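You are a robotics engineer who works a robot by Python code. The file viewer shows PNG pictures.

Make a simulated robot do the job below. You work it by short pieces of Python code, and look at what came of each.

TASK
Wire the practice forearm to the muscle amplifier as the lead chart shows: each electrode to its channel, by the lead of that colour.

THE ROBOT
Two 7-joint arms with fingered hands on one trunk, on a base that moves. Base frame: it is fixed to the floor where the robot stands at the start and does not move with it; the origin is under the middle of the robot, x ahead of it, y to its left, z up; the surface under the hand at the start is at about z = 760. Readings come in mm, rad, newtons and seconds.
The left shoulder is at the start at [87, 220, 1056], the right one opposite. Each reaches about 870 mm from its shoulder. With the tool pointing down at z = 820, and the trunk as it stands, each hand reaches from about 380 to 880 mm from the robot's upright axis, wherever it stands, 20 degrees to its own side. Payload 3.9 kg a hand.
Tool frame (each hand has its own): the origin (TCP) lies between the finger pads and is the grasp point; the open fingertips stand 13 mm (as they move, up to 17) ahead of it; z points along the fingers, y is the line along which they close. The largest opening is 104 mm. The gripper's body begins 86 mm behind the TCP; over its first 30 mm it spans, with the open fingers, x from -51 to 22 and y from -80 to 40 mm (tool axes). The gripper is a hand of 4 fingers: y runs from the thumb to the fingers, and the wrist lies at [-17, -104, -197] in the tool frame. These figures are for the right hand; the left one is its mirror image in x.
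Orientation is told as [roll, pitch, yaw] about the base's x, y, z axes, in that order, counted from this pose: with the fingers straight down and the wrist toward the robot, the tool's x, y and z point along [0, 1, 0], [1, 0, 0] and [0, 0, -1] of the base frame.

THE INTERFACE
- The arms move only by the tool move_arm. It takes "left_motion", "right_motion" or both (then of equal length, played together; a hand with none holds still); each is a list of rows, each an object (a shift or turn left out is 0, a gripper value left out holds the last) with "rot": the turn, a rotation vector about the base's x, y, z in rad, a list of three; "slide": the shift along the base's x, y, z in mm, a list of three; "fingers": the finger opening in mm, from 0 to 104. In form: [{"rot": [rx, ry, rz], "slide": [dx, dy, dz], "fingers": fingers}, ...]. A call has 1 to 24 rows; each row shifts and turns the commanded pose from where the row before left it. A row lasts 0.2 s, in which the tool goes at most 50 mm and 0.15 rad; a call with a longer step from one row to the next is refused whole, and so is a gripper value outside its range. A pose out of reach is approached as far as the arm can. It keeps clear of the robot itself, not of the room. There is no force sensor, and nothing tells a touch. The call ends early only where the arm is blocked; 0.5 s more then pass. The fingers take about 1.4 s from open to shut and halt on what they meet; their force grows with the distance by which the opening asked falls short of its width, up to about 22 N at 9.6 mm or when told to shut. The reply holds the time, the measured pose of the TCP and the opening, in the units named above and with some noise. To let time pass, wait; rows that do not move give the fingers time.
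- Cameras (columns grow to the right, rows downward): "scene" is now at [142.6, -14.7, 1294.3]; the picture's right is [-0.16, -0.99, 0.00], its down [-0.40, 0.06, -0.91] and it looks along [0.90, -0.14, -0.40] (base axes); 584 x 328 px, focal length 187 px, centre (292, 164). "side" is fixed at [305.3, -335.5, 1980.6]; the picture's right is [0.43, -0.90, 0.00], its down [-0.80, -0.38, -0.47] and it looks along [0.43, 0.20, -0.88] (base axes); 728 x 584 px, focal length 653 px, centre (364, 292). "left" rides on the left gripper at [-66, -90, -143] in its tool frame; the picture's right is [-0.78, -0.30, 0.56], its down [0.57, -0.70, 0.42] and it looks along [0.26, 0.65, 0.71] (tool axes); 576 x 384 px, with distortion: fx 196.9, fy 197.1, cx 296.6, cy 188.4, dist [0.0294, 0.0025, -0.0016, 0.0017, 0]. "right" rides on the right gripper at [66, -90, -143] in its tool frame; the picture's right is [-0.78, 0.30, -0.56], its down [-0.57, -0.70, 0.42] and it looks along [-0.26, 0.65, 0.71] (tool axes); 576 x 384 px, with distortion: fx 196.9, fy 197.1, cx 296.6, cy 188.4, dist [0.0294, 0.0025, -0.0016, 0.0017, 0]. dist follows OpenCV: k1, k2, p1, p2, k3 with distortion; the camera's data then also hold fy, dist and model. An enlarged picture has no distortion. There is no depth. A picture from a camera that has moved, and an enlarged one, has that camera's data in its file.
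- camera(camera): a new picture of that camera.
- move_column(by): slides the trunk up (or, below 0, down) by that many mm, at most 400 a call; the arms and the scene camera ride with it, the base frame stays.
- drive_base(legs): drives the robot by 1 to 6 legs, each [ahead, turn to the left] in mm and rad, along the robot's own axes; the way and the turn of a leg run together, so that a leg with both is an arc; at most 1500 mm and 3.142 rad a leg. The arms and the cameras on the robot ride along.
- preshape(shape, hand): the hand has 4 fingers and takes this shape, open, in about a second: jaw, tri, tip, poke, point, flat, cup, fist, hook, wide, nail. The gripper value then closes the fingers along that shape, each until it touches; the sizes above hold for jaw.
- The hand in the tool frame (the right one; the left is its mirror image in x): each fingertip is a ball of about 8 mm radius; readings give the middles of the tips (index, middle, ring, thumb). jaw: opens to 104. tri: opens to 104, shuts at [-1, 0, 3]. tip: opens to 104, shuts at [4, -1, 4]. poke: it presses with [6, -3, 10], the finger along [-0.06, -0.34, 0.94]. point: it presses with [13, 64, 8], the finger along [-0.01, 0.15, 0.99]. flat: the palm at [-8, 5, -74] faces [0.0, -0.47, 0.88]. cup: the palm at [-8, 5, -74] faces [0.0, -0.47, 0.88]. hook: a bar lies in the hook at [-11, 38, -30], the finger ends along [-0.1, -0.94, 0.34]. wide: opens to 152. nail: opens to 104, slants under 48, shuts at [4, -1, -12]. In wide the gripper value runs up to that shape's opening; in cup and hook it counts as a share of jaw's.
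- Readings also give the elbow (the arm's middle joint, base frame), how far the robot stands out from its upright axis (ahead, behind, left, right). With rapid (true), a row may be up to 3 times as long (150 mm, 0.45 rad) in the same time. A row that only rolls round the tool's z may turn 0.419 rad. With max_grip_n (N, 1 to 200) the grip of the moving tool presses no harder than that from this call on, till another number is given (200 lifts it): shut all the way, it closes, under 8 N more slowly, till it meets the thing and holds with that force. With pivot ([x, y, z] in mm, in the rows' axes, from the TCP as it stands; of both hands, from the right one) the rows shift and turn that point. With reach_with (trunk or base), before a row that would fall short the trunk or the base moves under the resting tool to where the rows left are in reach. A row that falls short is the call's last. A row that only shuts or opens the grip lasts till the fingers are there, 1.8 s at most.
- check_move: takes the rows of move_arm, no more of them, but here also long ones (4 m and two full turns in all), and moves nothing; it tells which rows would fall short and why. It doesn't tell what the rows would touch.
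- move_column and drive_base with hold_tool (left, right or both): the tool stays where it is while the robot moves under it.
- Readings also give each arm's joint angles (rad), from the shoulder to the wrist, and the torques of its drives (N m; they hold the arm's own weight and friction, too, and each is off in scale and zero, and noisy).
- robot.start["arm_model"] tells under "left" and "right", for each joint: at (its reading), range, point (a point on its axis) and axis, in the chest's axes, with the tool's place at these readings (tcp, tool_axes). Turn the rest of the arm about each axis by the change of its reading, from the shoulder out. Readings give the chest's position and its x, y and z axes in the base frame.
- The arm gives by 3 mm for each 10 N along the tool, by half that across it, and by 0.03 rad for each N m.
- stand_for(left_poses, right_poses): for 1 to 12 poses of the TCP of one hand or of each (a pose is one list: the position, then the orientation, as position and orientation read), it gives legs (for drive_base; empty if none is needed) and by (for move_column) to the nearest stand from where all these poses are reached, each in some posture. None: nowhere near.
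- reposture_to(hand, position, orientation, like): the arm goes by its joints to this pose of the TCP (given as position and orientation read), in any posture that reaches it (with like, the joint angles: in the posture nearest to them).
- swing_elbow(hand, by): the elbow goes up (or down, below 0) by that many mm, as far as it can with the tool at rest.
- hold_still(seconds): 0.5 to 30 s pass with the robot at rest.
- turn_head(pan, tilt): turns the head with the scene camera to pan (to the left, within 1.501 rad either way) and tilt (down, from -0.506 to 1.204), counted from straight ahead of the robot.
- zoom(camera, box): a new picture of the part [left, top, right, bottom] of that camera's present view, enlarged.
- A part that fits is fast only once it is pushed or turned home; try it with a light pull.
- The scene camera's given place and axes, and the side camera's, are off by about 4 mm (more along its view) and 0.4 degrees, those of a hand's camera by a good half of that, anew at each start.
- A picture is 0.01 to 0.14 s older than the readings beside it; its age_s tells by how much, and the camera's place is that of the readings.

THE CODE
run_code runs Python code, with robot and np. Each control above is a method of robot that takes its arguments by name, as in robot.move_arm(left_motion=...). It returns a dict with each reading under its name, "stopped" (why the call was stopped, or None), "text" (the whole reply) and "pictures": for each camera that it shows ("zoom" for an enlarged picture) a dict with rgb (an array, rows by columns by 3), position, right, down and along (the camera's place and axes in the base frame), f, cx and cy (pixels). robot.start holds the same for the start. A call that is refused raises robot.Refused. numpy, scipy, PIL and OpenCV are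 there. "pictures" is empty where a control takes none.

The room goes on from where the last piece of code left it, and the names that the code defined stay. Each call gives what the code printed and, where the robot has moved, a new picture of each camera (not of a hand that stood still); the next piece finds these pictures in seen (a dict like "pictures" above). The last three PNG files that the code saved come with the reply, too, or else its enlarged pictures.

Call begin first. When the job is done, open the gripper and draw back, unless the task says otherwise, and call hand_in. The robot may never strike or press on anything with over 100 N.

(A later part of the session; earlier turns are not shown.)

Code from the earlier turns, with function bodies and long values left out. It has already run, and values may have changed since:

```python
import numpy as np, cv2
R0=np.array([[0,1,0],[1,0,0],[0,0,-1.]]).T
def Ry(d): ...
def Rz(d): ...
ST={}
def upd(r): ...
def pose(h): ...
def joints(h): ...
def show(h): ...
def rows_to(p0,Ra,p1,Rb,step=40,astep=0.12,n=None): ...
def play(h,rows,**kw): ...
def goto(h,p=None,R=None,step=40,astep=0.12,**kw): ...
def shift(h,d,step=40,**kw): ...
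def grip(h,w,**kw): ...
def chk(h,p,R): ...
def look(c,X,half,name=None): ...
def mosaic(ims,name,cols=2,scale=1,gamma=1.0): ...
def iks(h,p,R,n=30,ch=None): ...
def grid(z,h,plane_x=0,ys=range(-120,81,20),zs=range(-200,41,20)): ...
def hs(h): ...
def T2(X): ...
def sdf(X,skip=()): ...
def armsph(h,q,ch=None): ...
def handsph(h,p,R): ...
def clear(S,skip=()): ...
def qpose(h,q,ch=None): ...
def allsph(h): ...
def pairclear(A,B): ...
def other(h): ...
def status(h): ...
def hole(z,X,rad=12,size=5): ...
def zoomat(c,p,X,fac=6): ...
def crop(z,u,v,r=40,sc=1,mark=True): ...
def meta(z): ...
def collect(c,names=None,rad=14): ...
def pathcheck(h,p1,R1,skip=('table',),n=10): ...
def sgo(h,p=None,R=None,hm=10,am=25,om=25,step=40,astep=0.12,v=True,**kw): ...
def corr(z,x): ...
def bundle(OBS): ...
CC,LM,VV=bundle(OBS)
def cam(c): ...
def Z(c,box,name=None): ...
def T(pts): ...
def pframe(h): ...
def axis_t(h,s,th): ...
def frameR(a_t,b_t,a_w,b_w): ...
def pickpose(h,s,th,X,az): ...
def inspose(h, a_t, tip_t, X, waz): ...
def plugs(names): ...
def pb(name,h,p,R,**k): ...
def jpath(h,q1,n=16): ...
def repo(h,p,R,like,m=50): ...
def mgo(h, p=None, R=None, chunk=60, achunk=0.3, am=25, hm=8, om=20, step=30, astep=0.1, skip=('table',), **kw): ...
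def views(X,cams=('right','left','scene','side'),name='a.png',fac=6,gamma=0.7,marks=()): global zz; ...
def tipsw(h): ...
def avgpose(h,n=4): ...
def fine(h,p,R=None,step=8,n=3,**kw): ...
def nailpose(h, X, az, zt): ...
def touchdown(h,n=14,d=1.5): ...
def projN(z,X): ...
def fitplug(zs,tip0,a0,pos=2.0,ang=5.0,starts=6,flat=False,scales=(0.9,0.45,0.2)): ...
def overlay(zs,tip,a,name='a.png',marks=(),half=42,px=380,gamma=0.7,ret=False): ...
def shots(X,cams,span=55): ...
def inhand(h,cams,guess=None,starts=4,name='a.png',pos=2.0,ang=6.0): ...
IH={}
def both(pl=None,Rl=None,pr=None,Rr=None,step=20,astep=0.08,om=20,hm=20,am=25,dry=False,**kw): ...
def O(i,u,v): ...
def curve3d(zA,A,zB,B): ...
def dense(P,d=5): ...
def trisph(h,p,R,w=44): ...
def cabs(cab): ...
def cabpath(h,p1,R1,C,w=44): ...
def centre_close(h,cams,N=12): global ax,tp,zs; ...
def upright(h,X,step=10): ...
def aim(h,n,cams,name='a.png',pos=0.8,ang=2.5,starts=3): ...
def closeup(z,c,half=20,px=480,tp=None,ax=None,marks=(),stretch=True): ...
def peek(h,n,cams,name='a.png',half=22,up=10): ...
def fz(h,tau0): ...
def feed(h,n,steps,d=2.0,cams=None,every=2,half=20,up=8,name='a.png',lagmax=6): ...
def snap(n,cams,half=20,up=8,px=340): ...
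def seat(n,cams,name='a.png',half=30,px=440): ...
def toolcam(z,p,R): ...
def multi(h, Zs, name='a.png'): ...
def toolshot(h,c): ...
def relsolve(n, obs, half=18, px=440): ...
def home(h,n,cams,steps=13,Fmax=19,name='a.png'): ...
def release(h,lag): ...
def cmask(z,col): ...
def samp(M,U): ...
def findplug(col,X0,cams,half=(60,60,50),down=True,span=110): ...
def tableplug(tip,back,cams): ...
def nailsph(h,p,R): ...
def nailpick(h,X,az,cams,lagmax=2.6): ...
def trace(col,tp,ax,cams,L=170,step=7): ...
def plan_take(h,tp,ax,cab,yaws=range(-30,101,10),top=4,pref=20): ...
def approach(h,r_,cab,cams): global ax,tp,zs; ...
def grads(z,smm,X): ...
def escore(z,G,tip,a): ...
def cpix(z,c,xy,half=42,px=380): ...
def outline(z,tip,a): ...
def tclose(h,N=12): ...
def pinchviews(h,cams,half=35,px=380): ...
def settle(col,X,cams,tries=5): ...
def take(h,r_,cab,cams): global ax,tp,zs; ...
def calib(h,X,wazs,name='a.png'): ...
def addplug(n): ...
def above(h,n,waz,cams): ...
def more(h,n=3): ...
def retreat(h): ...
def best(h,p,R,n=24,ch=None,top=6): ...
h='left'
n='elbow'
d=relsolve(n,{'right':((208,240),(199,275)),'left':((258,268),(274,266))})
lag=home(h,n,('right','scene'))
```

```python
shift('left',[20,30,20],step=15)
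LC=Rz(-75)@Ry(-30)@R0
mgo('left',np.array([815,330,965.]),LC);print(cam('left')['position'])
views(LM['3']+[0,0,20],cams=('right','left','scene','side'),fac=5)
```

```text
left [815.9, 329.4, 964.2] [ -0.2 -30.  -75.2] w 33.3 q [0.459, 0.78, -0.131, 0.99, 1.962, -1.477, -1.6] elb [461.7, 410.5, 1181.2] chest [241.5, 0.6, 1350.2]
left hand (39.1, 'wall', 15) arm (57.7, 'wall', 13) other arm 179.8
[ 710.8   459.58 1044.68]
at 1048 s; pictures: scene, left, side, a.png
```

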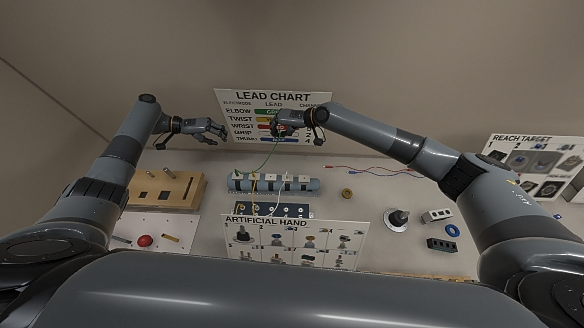

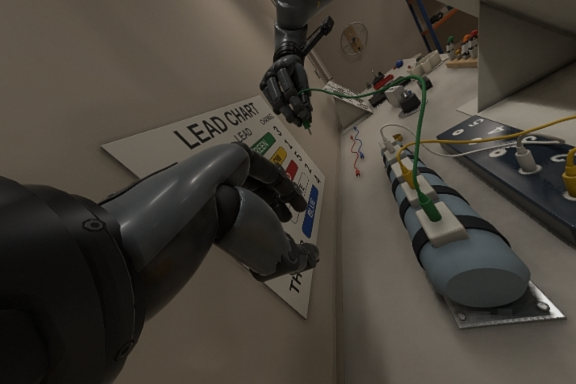

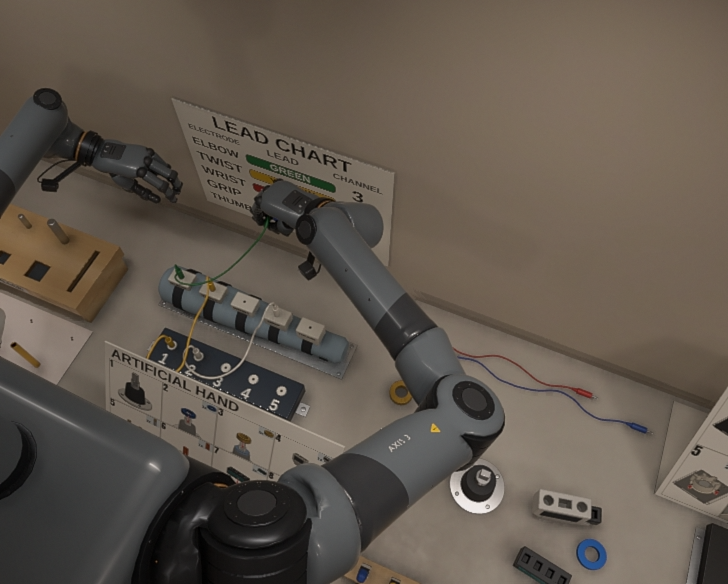

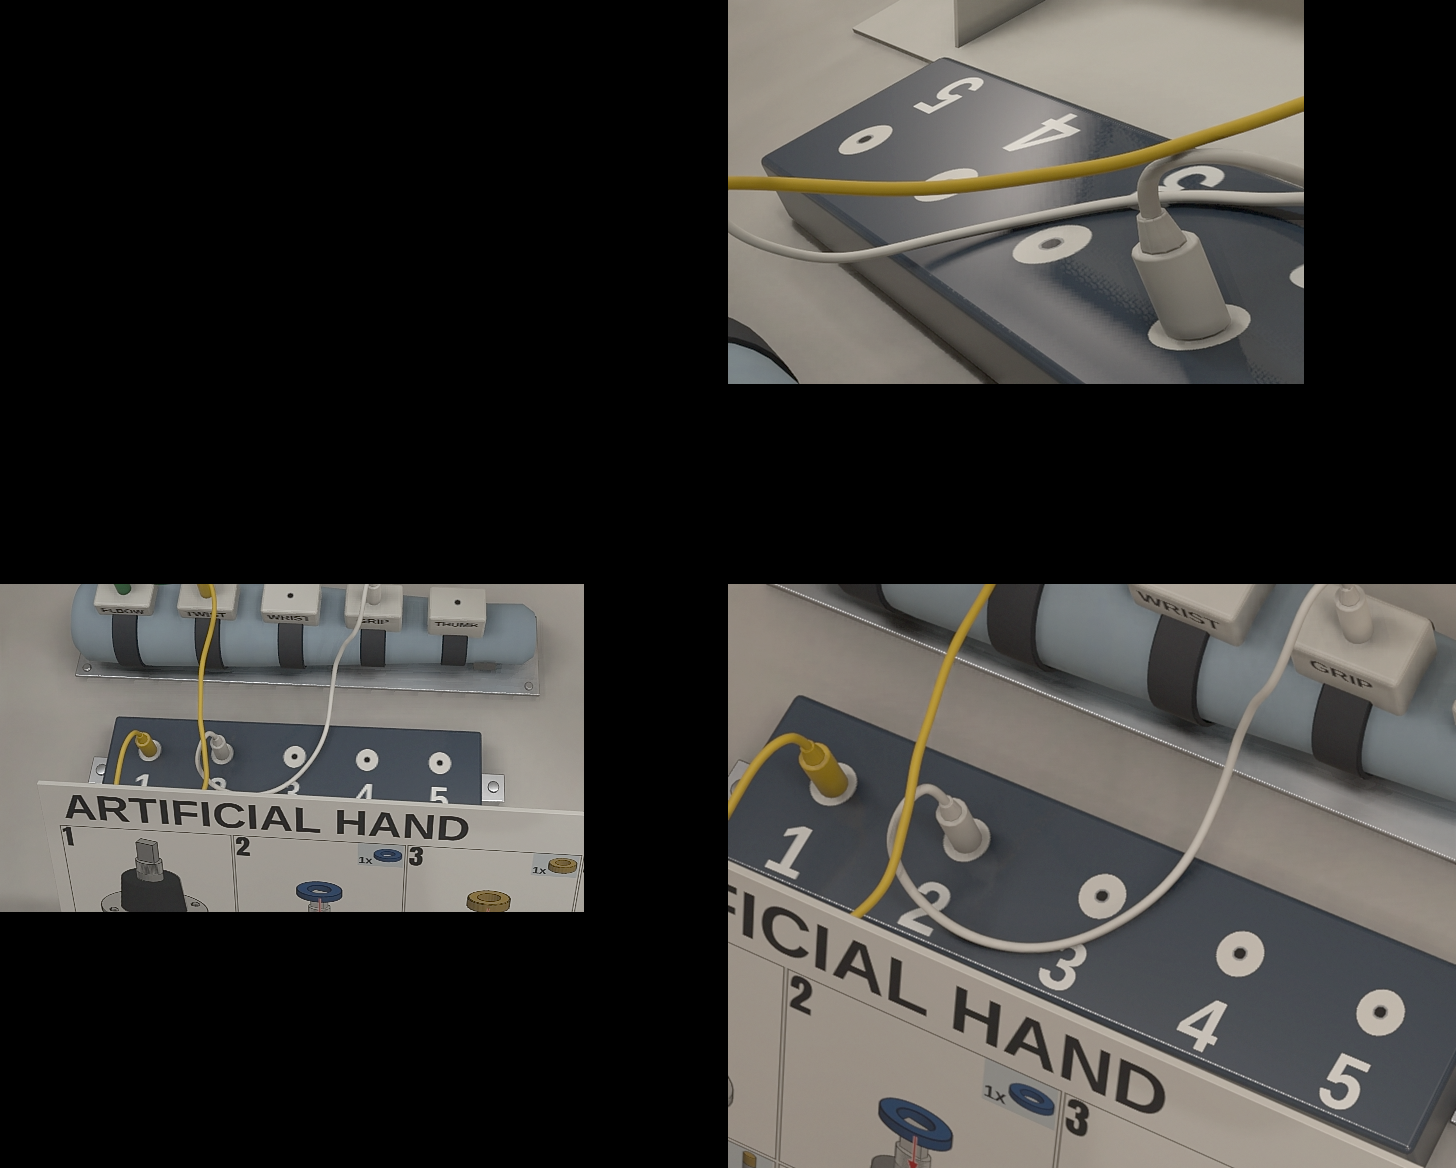

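```python
h='right';grip(h,0,max_grip_n=20);upd(robot.hold_still(seconds=1.5));grip(h,0,max_grip_n=12);upd(robot.hold_still(seconds=1));print(ST['right_grip_width'])
Xc=np.array([700,115,965.]);calib(h,Xc,[-125,-92,-60])
```

```text
1.5
right [695.4, 114.1, 996.9] [ 1.9 -7.9 45.6] w 1.7 q [0.571, 0.482, -1.169, 1.981, 0.251, -1.031, 0.716] elb [491.2, -310.5, 1138.5] chest [241.0, 1.2, 1350.9]
right hand (91.0, 'card', 28) arm (45.3, 'card', 7) other arm 182.1
right [697.4, 113.2, 998.2] [ 1.7 -7.3 78.7] w 1.7 q [0.873, 0.634, -1.244, 1.913, 1.026, -0.752, 0.021] elb [550.3, -335.8, 1212.8] chest [241.6, -0.3, 1350.6]
right hand (96.5, 'pluggrip', 16) arm (123.0, 'card', 7) other arm 184.4
right [700.2, 112.2, 996.2] [  1.8  -7.3 111.3] w 2.2 q [1.019, 0.511, -1.171, 1.614, 1.721, -1.007, -0.887] elb [582.9, -295.4, 1236.7] chest [241.6, -0.1, 1350.6]
right hand (92.1, 'pluggrip', 16) arm (125.4, 'wall', 14) other arm 172.1
right tool tip [-2.58 -3.03 35.07] axis [-0.036, -0.125, 0.991] res [(0.5, 0.1, 59), (1.0, -0.2, 53), (0.6, 0.1, 21)]
right tool tip [-0.85 -0.21 34.79] axis [-0.033, -0.121, 0.992] res [(0.3, 0.1, 59), (0.8, -0.1, 54), (0.5, 0.0, 57)]
2.2 [[8.6, 10.4, 3.8], [-10.3, 6.8, 4.3], [-0.6, -8.7, 1.6]]
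at 1059 s; pictures: scene, right, side, a.png
```

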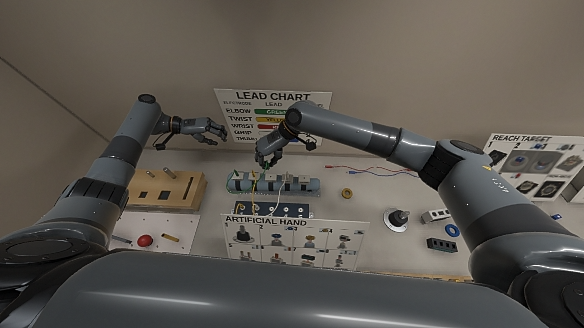

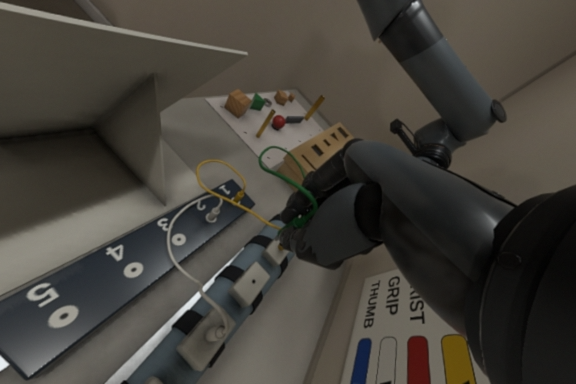

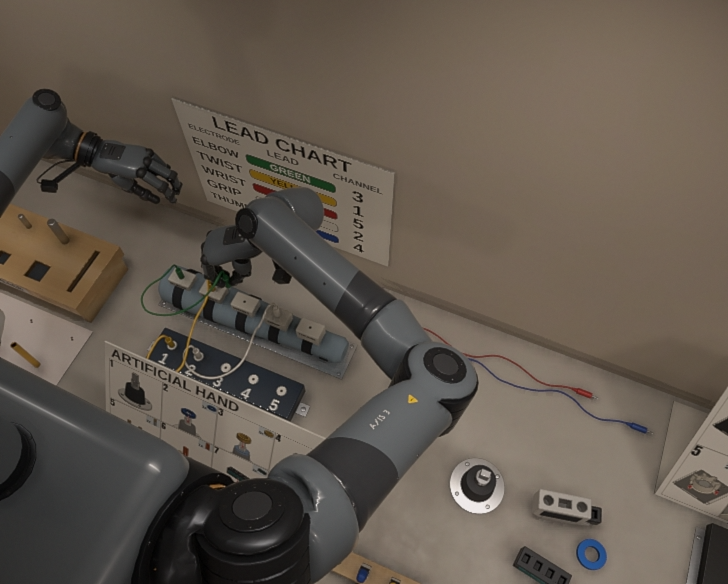

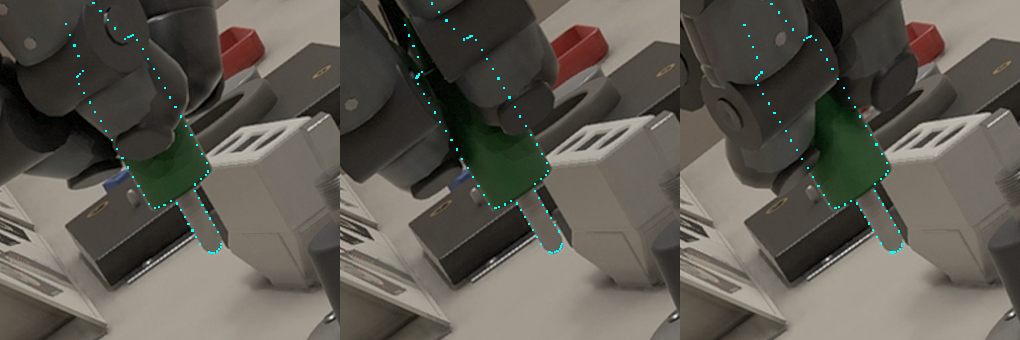

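```python
t,a=IH[h];q0=joints(h)
for waz in (-40,-50,-55,-60,-70,-80):
    p_,R_=inspose(h,a,t,LM['3']-[0,0,16],waz);A=trisph(h,p_,R_,3)
    print(waz,clear(A,('amp','table')),clear(trisph(h,p_,R_,32),('amp','table')),pathcheck(h,p_,R_,skip=('table','amp')))
```

```text
-40 (16.2, 'plug2', 13) (16.2, 'plug2', 13) ((16.2, 'plug2', 13), (57.2, 'card', 6), 174.8, array([ 0.82,  0.27, -1.35,  1.26,  1.71, -1.02, -1.41]))
-50 (21.6, 'plug2', 13) (15.5, 'plug2', 7) ((19.7, 'plug2', 8), (46.9, 'card', 7), 175.0, array([ 0.79,  0.35, -1.37,  1.38,  1.64, -0.88, -1.22]))
-55 (24.6, 'plug2', 13) (15.5, 'plug2', 7) ((19.9, 'plug2', 8), (41.3, 'card', 7), 175.1, array([ 0.77,  0.38, -1.38,  1.44,  1.59, -0.8 , -1.12]))
-60 (27.8, 'plug2', 13) (15.7, 'plug2', 7) ((20.3, 'plug2', 8), (34.2, 'card', 8), 175.2, array([ 0.75,  0.41, -1.4 ,  1.49,  1.52, -0.73, -1.  ]))
-70 (16.8, 'strut2', 28) (16.8, 'strut2', 28) ((16.8, 'strut2', 28), (15.4, 'card', 9), 175.3, array([ 0.72,  0.47, -1.44,  1.58,  1.33, -0.59, -0.72]))
-80 (2.1, 'card', 28) (2.1, 'card', 28) ((2.1, 'card', 28), (-12.7, 'card', 10), 175.5, array([ 0.64,  0.5 , -1.44,  1.64,  1.02, -0.52, -0.38]))
at 1059 s; pictures: none, as the robot has not moved
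```

```python
n='3';cams=('left','scene','side','right')
mgo(h,*inspose(h,a,t,LM[n]+[30,0,140],-50),chunk=60);above(h,n,-50,cams)
```

```text
right [643.2, 101.5, 972.7] [  1.8  -6.8 119.6] w 2.1 q [0.976, 0.548, -1.239, 1.742, 1.703, -1.014, -0.942] elb [571.6, -307.0, 1222.6] chest [241.8, -0.9, 1350.3]
right hand (92.6, 'strut2', 0) arm (148.2, 'card', 6) other arm 208.5
seated clearance (21.6, 'plug2', 13) (21.6, 'plug2', 13)
right [613.2, 103.3, 902.0] [  1.9  -6.6 119.5] w 1.6 q [0.881, 0.499, -1.34, 1.684, 1.62, -0.911, -0.997] elb [555.8, -298.8, 1196.4] chest [240.9, -0.6, 1350.8]
right hand (45.4, 'strut2', 2) arm (96.2, 'card', 8) other arm 221.7
right [613.0, 100.4, 852.0] [  1.8  -7.3 119.6] w 1.6 q [0.817, 0.424, -1.356, 1.531, 1.625, -0.885, -1.126] elb [543.5, -284.4, 1172.3] chest [240.7, -0.6, 1350.8]
right hand (39.4, 'plug2', 1) arm (65.4, 'card', 7) other arm 228.6
right hand (25.1, 'amp', 16) arm (56.6, 'card', 7) other arm 232.0
predicted tip - hole [-1.21 -0.6   5.45] tilt [-0.08  0.32] 1.6 [[7.9, 10.2, 4.0], [-11.3, 5.7, 3.6], [0.5, -8.3, 1.4]]
at 1067 s; pictures: scene, right, side, a.png
```

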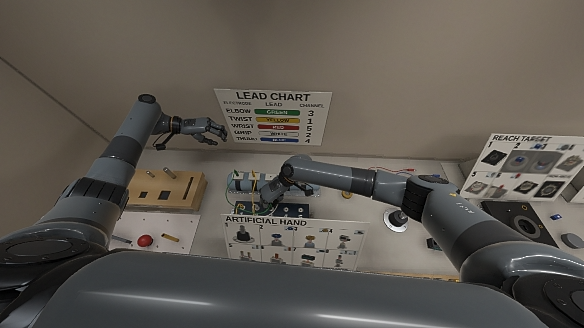

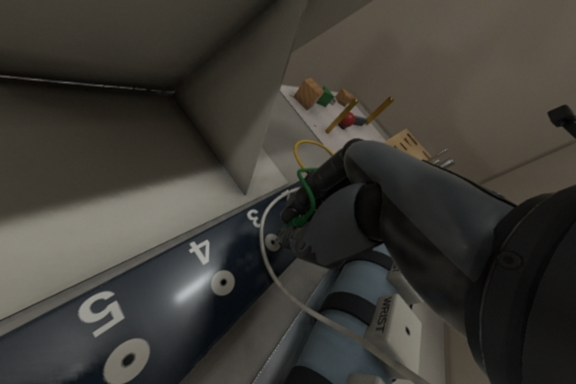

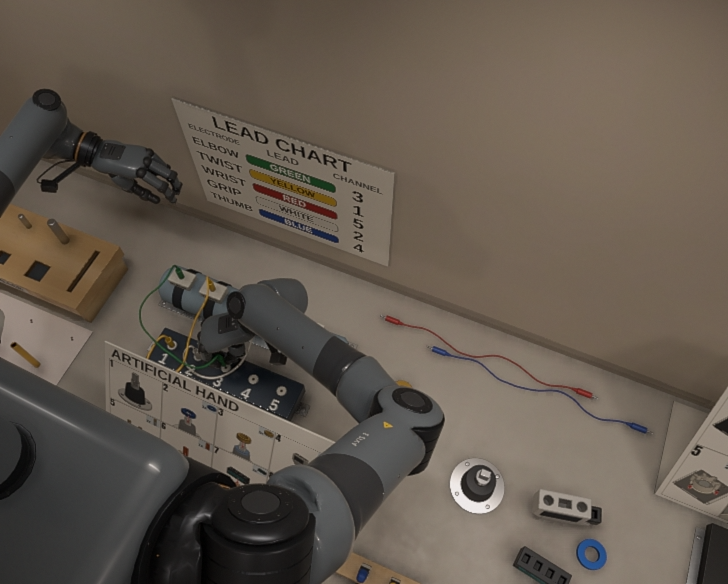

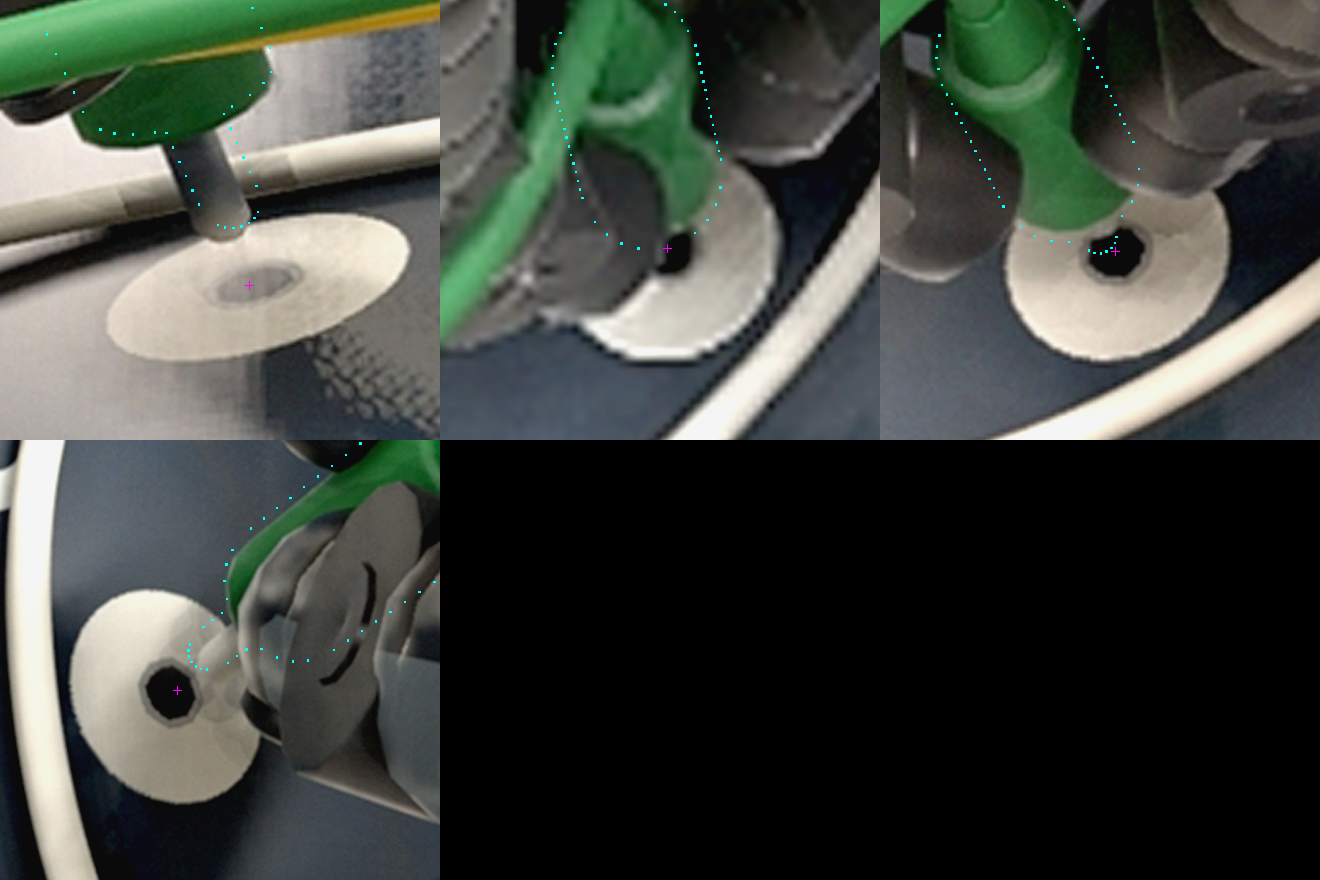

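```python
d=relsolve(n,{'left':((222,213),(254,284)),'right':((218,212),(171,252))});print(d)
shift(h,[-0.85*d[0],-0.85*d[1],-(d[2]-1.5)],step=2);peek(h,n,cams,half=18,up=7)
```

```text
tip - hole [-0.1   0.23  6.17] res px [ 2. -2.  1.  4.]
[-0.1   0.23  6.17]
predicted tip - hole [-1.04 -0.63 -0.03] tilt [-0.08  0.32] 1.6 [[7.9, 10.2, 4.0], [-11.3, 5.7, 3.6], [0.5, -8.3, 1.4]]
at 1069 s; pictures: scene, right, side, a.png
```

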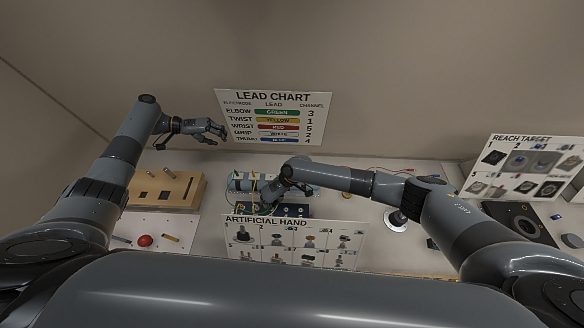

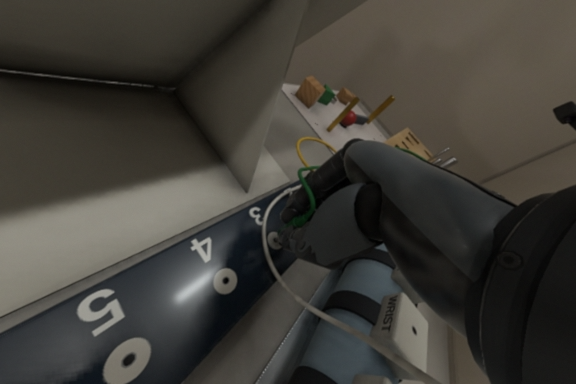

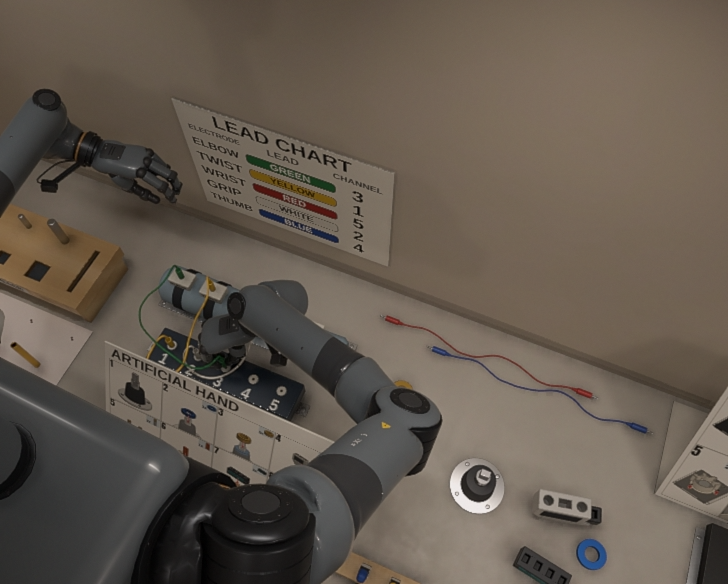

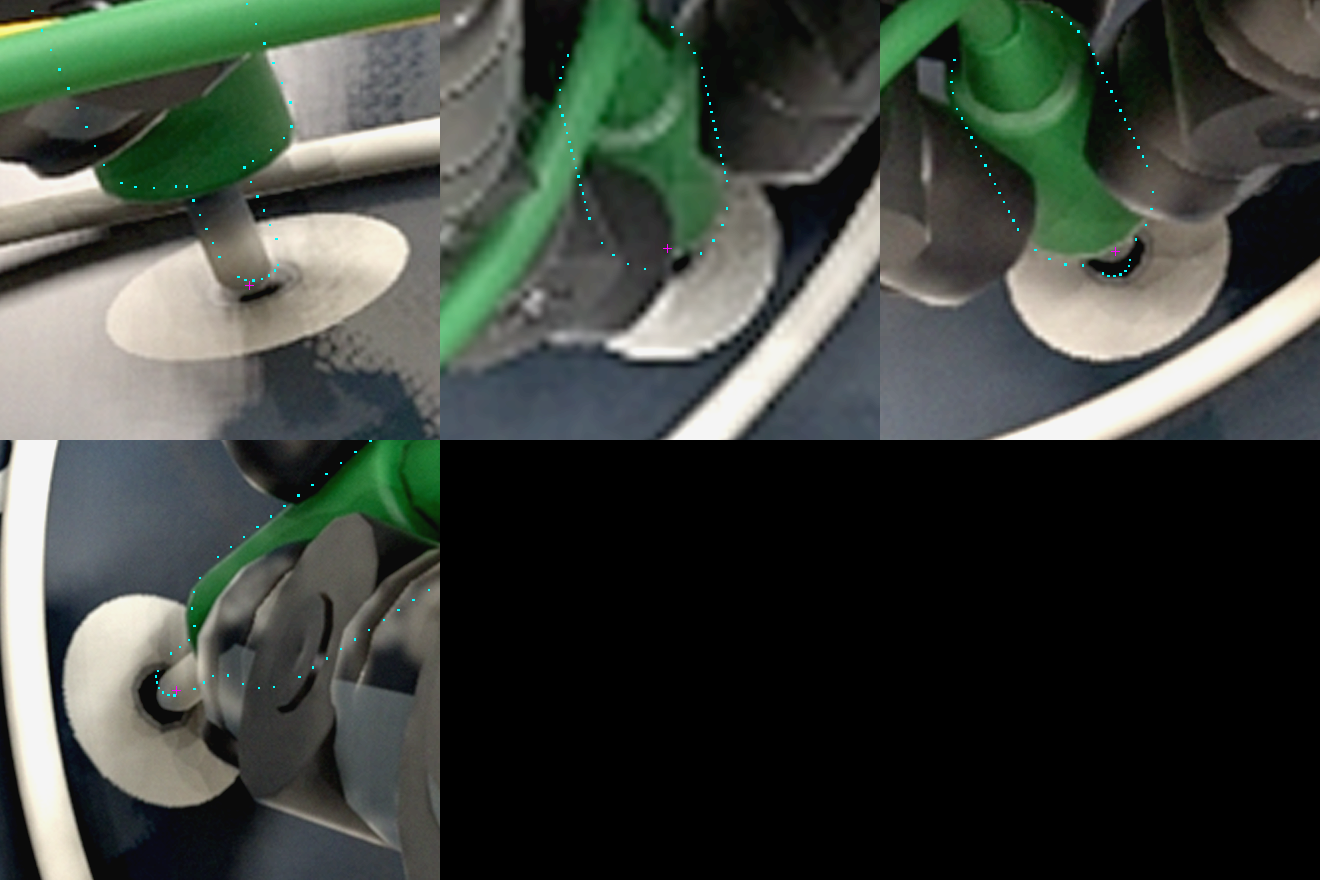

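```python
d=relsolve(n,{'left':((243,264),(254,284)),'right':((180,249),(164,257))});print(d)
shift(h,[-0.7*d[0],-0.7*d[1],0],step=2)
feed(h,n,4,cams=('left','side','right'),lagmax=3)
```

```text
tip - hole [0.17 0.08 0.64] res px [-0.  0. -0. -1.]
[0.17 0.08 0.64]
cmd 2.0 lag 1.1 [612.2 101.9 830.9] F [-0.4 -1.   0.9] 1.6 [[7.9, 10.2, 4.0], [-11.3, 5.7, 3.6], [0.5, -8.3, 1.4]]
cmd 4.0 lag 0.7 [612.2 102.1 828.5] F [-0.8 -2.2  2.8] 1.6 [[7.9, 10.2, 4.0], [-11.3, 5.7, 3.6], [0.5, -8.3, 1.4]]
cmd 6.0 lag 2.2 [612.7 102.2 828. ] F [ 1.  -0.8  3.4] 1.7 [[7.9, 10.2, 4.0], [-10.8, 4.6, 3.7], [0.5, -8.3, 1.4]]
cmd 8.0 lag 0.7 [612.  102.2 824.5] F [-0.2 -2.7  6.6] 1.7 [[7.9, 10.2, 4.0], [-10.8, 4.6, 3.7], [0.5, -8.3, 1.4]]
at 1071 s; pictures: scene, right, side, a.png
```

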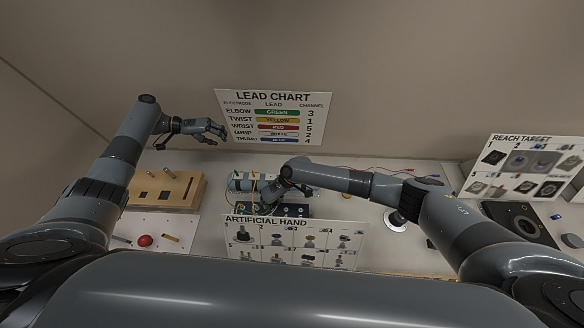

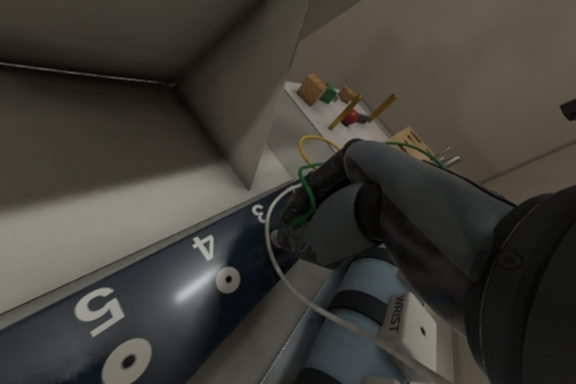

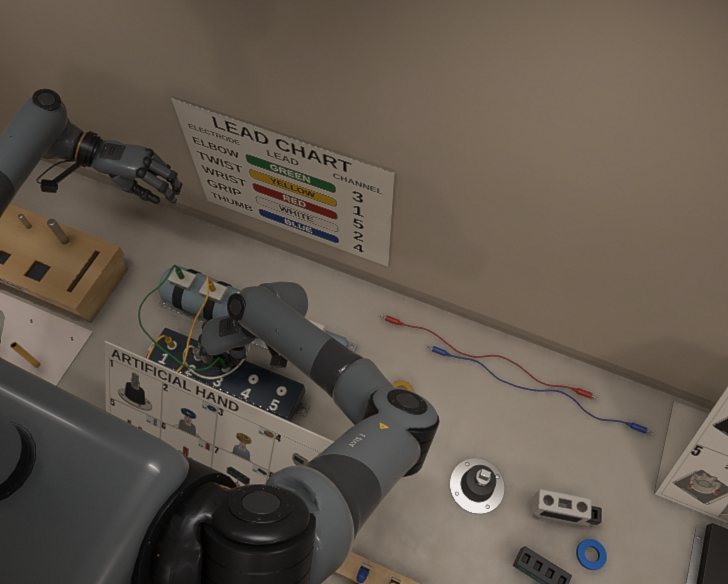

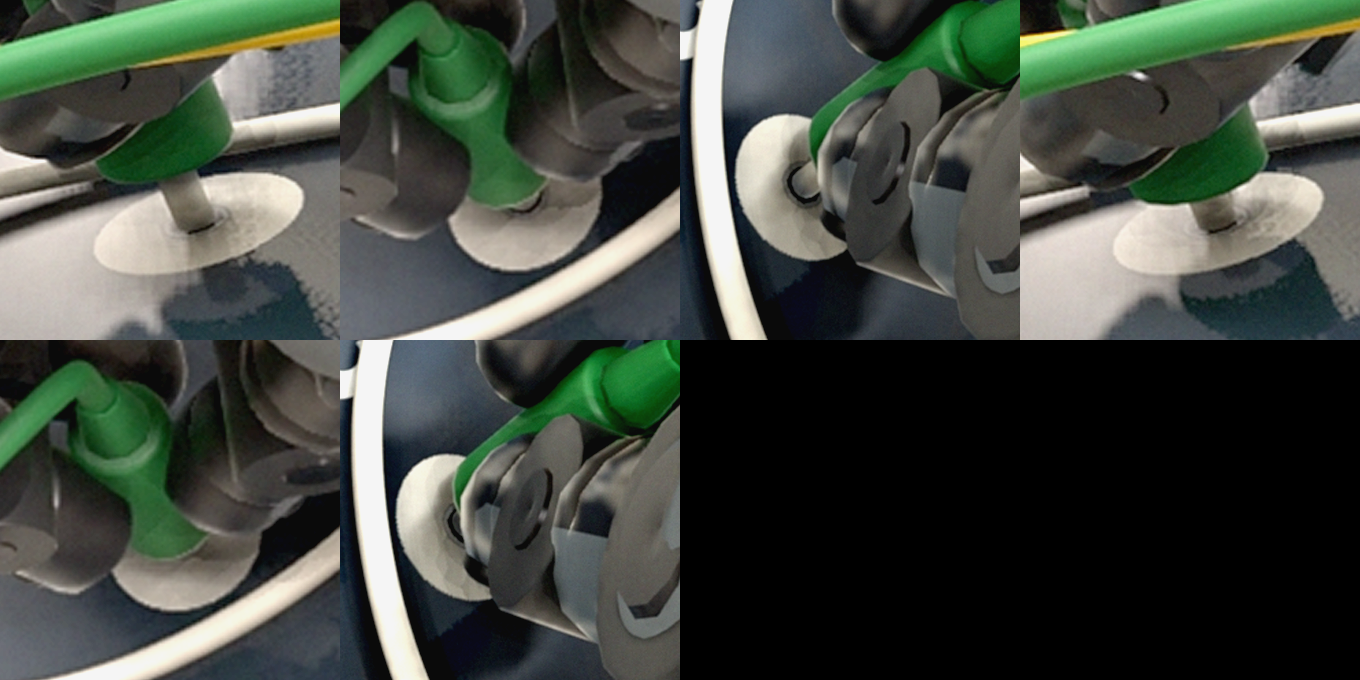

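```python
lag=home(h,n,('left','side'));print(lag)
```

```text
1.5:z824.8 F1 | 3.0:z823.7 F4 | 4.5:z823.5 F5 | 6.0:z822.9 F10 | 7.5:z822.5 F11 | 9.0:z822.4 F15 | 10.5:z820.6 F14 | 12.0:z816.2 F10 | 13.5:z816.0 F12 | 15.0:z815.8 F15 | 16.5:z815.8 F18 [613.7 100.  815.8] [ 1. -5. 18.] 1.8 [[7.8, 11.1, 3.4], [-10.7, 0.2, 0.1], [0.8, -5.4, 2.0]]
8.199999999999932
at 1082 s; pictures: scene, right, side, a.png
```

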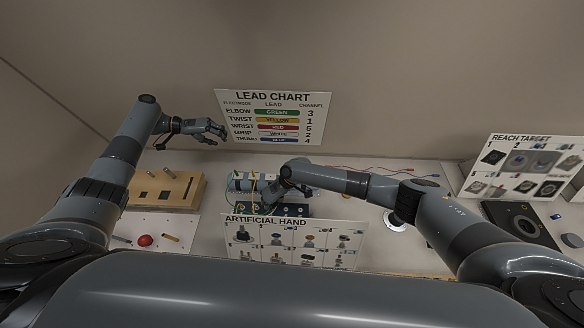

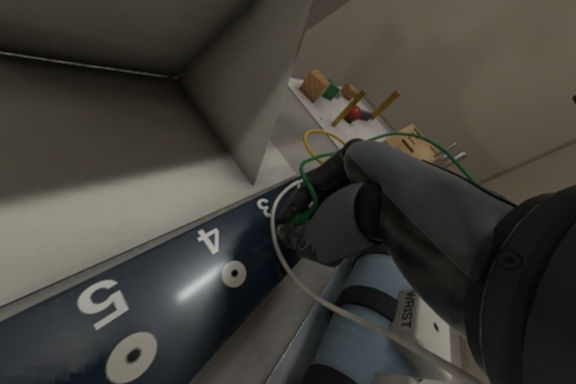

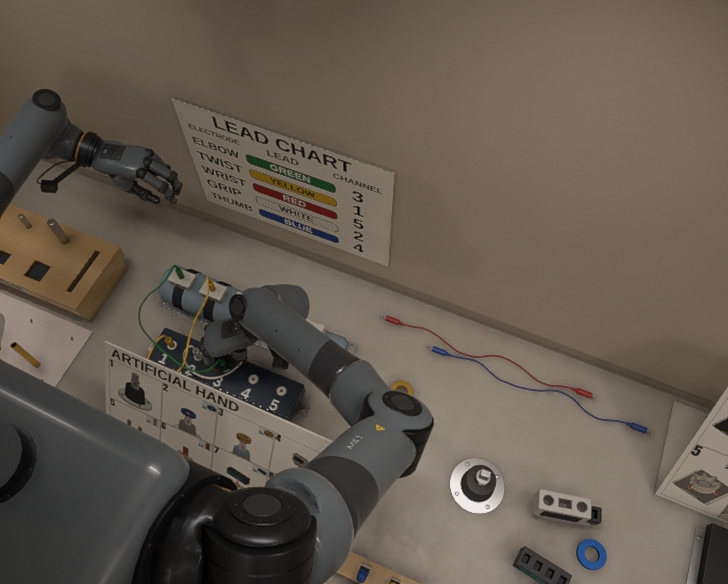

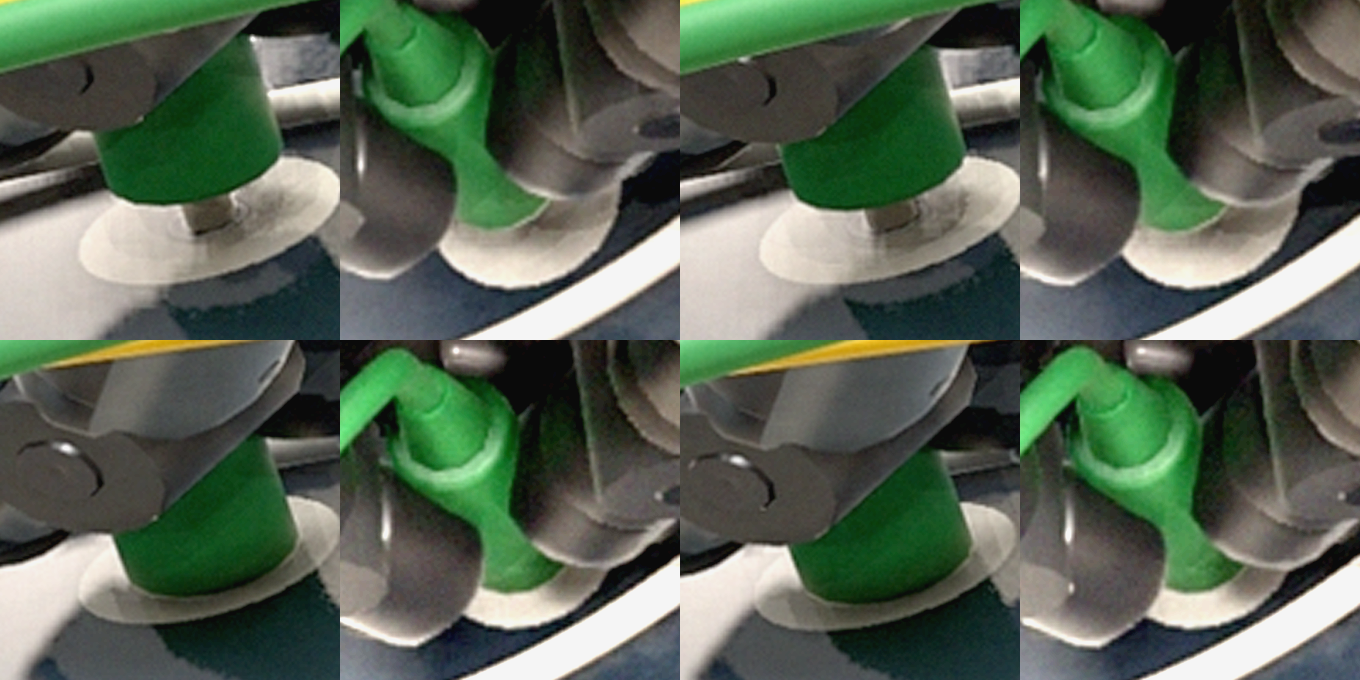

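```python
shift(h,[0,0,max(0,lag-2)],step=2);grip(h,30);shift(h,[0,0,30],step=8);status(h)
views(LM[n]+[0,15,45],cams=('right','left','scene','side'),fac=5)
```

```text
right hand (30.5, 'amp', 16) arm (63.3, 'card', 7) other arm 228.4
at 1085 s; pictures: scene, right, side, a.png
```

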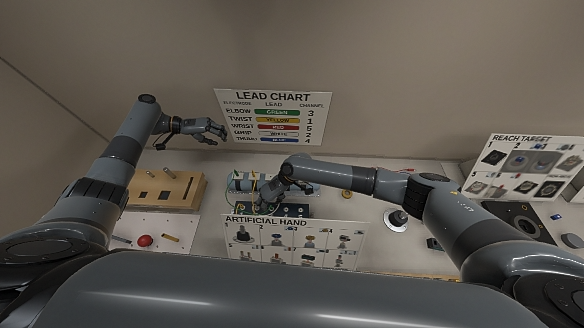

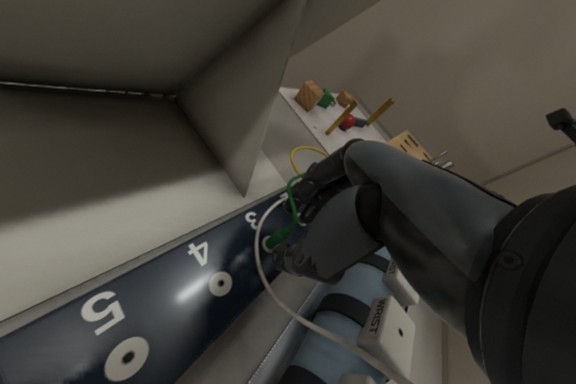

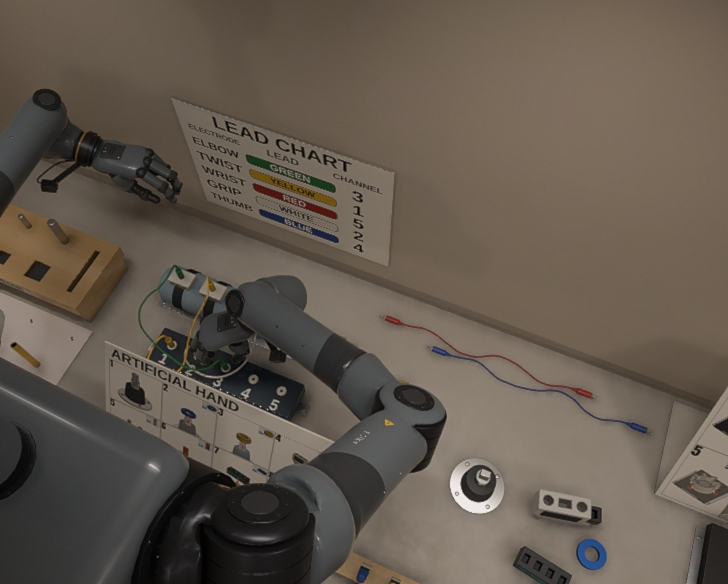

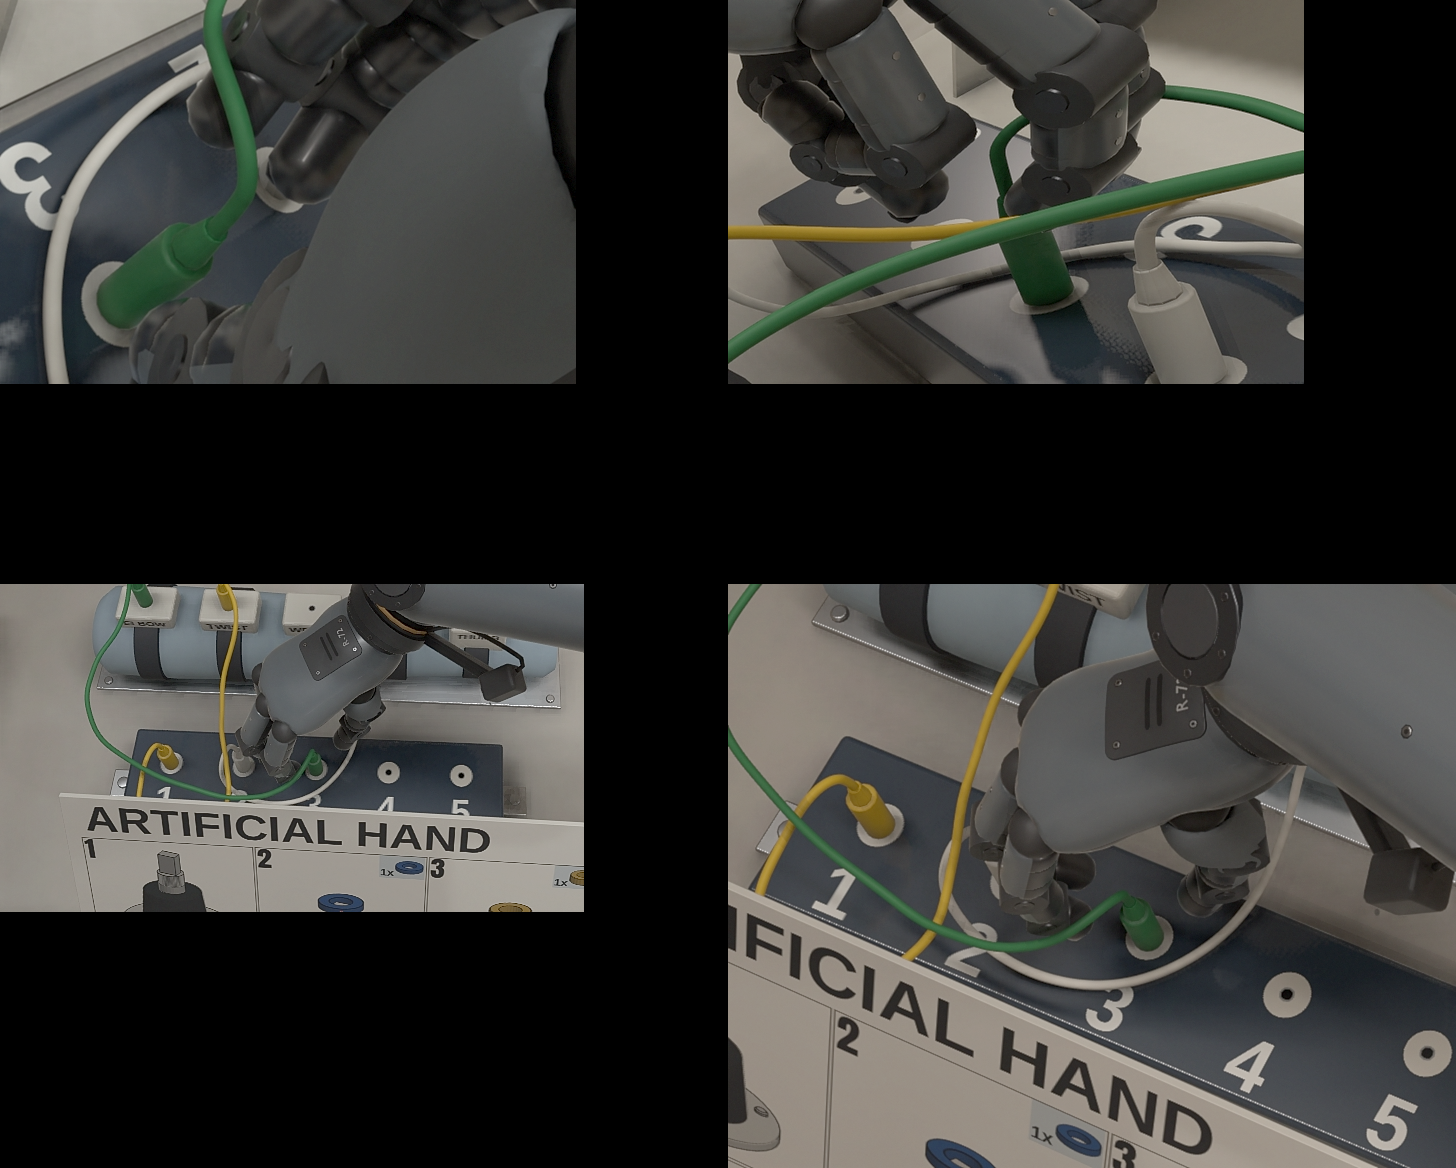

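```python
p,R=pose(h);shift(h,R@np.array([-10,0,0.])+[0,0,18],step=6);shift(h,R@np.array([-8,0,0.])+[0,0,50],step=12);addplug(n);status(h)
seat(n,('left','scene','side','right'))
```

```text
right hand (60.1, 'plug3', 16) arm (107.1, 'card', 7) other arm 204.8
3 left gap 0.00 (-0.5, 0.5) score 46
3 scene gap -1.00 (0.5, 0) score 33
3 side gap -1.00 (0, 0.5) score 44
3 right gap 1.00 (-0.5, -0.5) score 20
at 1088 s; pictures: scene, right, side, a.png
```

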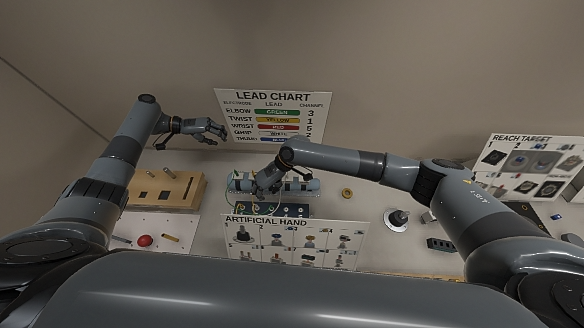

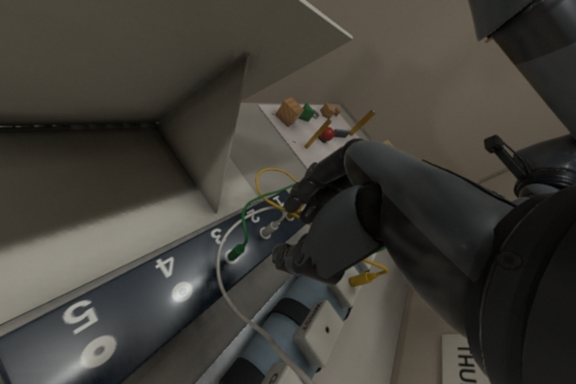

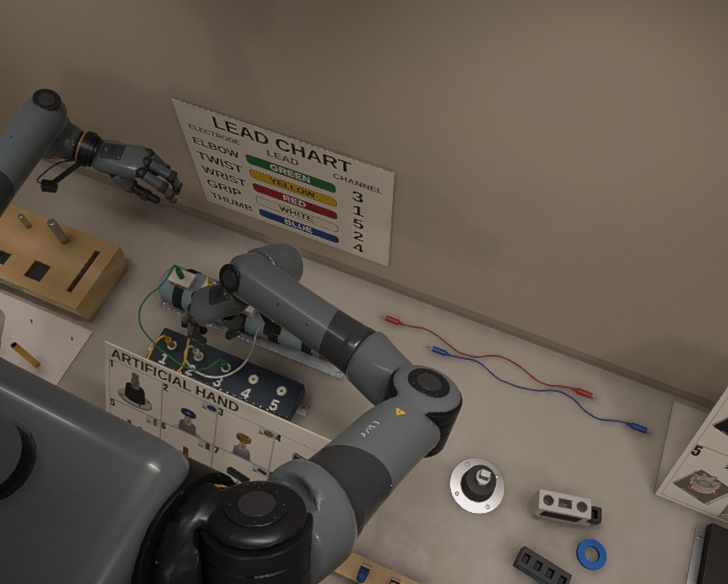

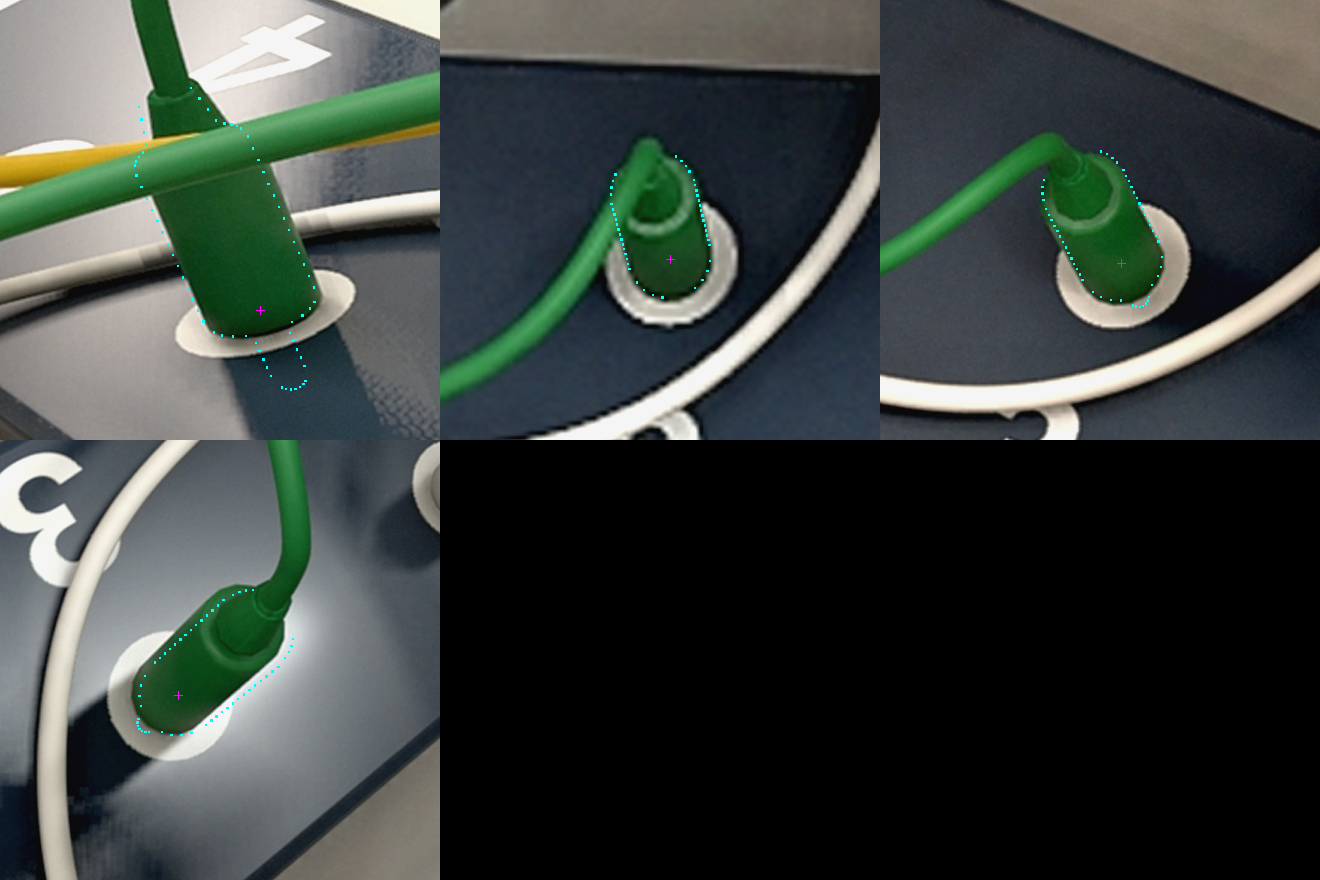

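```python
mgo('right',np.array([690,60,1030.]),Rz(95)@R0,chunk=80)
mgo('right',np.array([760,-230,1060.]),Rz(10)@R0,chunk=120,achunk=0.6)
mgo('right',np.array([790,-480,960.]),Rz(-10)@R0,chunk=120,achunk=0.6)
upd(robot.turn_head(pan=-0.4,tilt=0.9))
views([850,-400,762],cams=('right','scene','side'),fac=2.2)
```

```text
right [690.9, 59.6, 1031.4] [ 0.1 -0.2 94.8] w 29.8 q [1.021, 0.77, -1.222, 1.983, 1.415, -0.911, -0.351] elb [567.0, -359.5, 1263.0] chest [242.3, 0.5, 1350.1]
right hand (122.9, 'pluggrip', 16) arm (182.8, 'wall', 14) other arm 228.4
right [759.4, -229.8, 1059.9] [ 0.1  0.3 10. ] w 29.8 q [0.522, 1.452, -0.911, 2.286, 0.667, -0.916, 1.068] elb [408.7, -496.9, 1321.7] chest [242.0, -0.8, 1351.9]
right hand (122.9, 'wall', 15) arm (165.3, 'card', 13) other arm 320.7
right [790.6, -479.8, 958.8] [-0.3  0.1 -9.7] w 29.8 q [0.328, 1.499, -0.932, 1.724, 0.716, -0.489, 1.042] elb [375.9, -506.3, 1321.0] chest [240.7, -1.2, 1352.3]
right hand (103.3, 'wall', 2) arm (195.4, 'card2', 14) other arm 321.2
at 1100 s; pictures: scene, right, side, a.png
```

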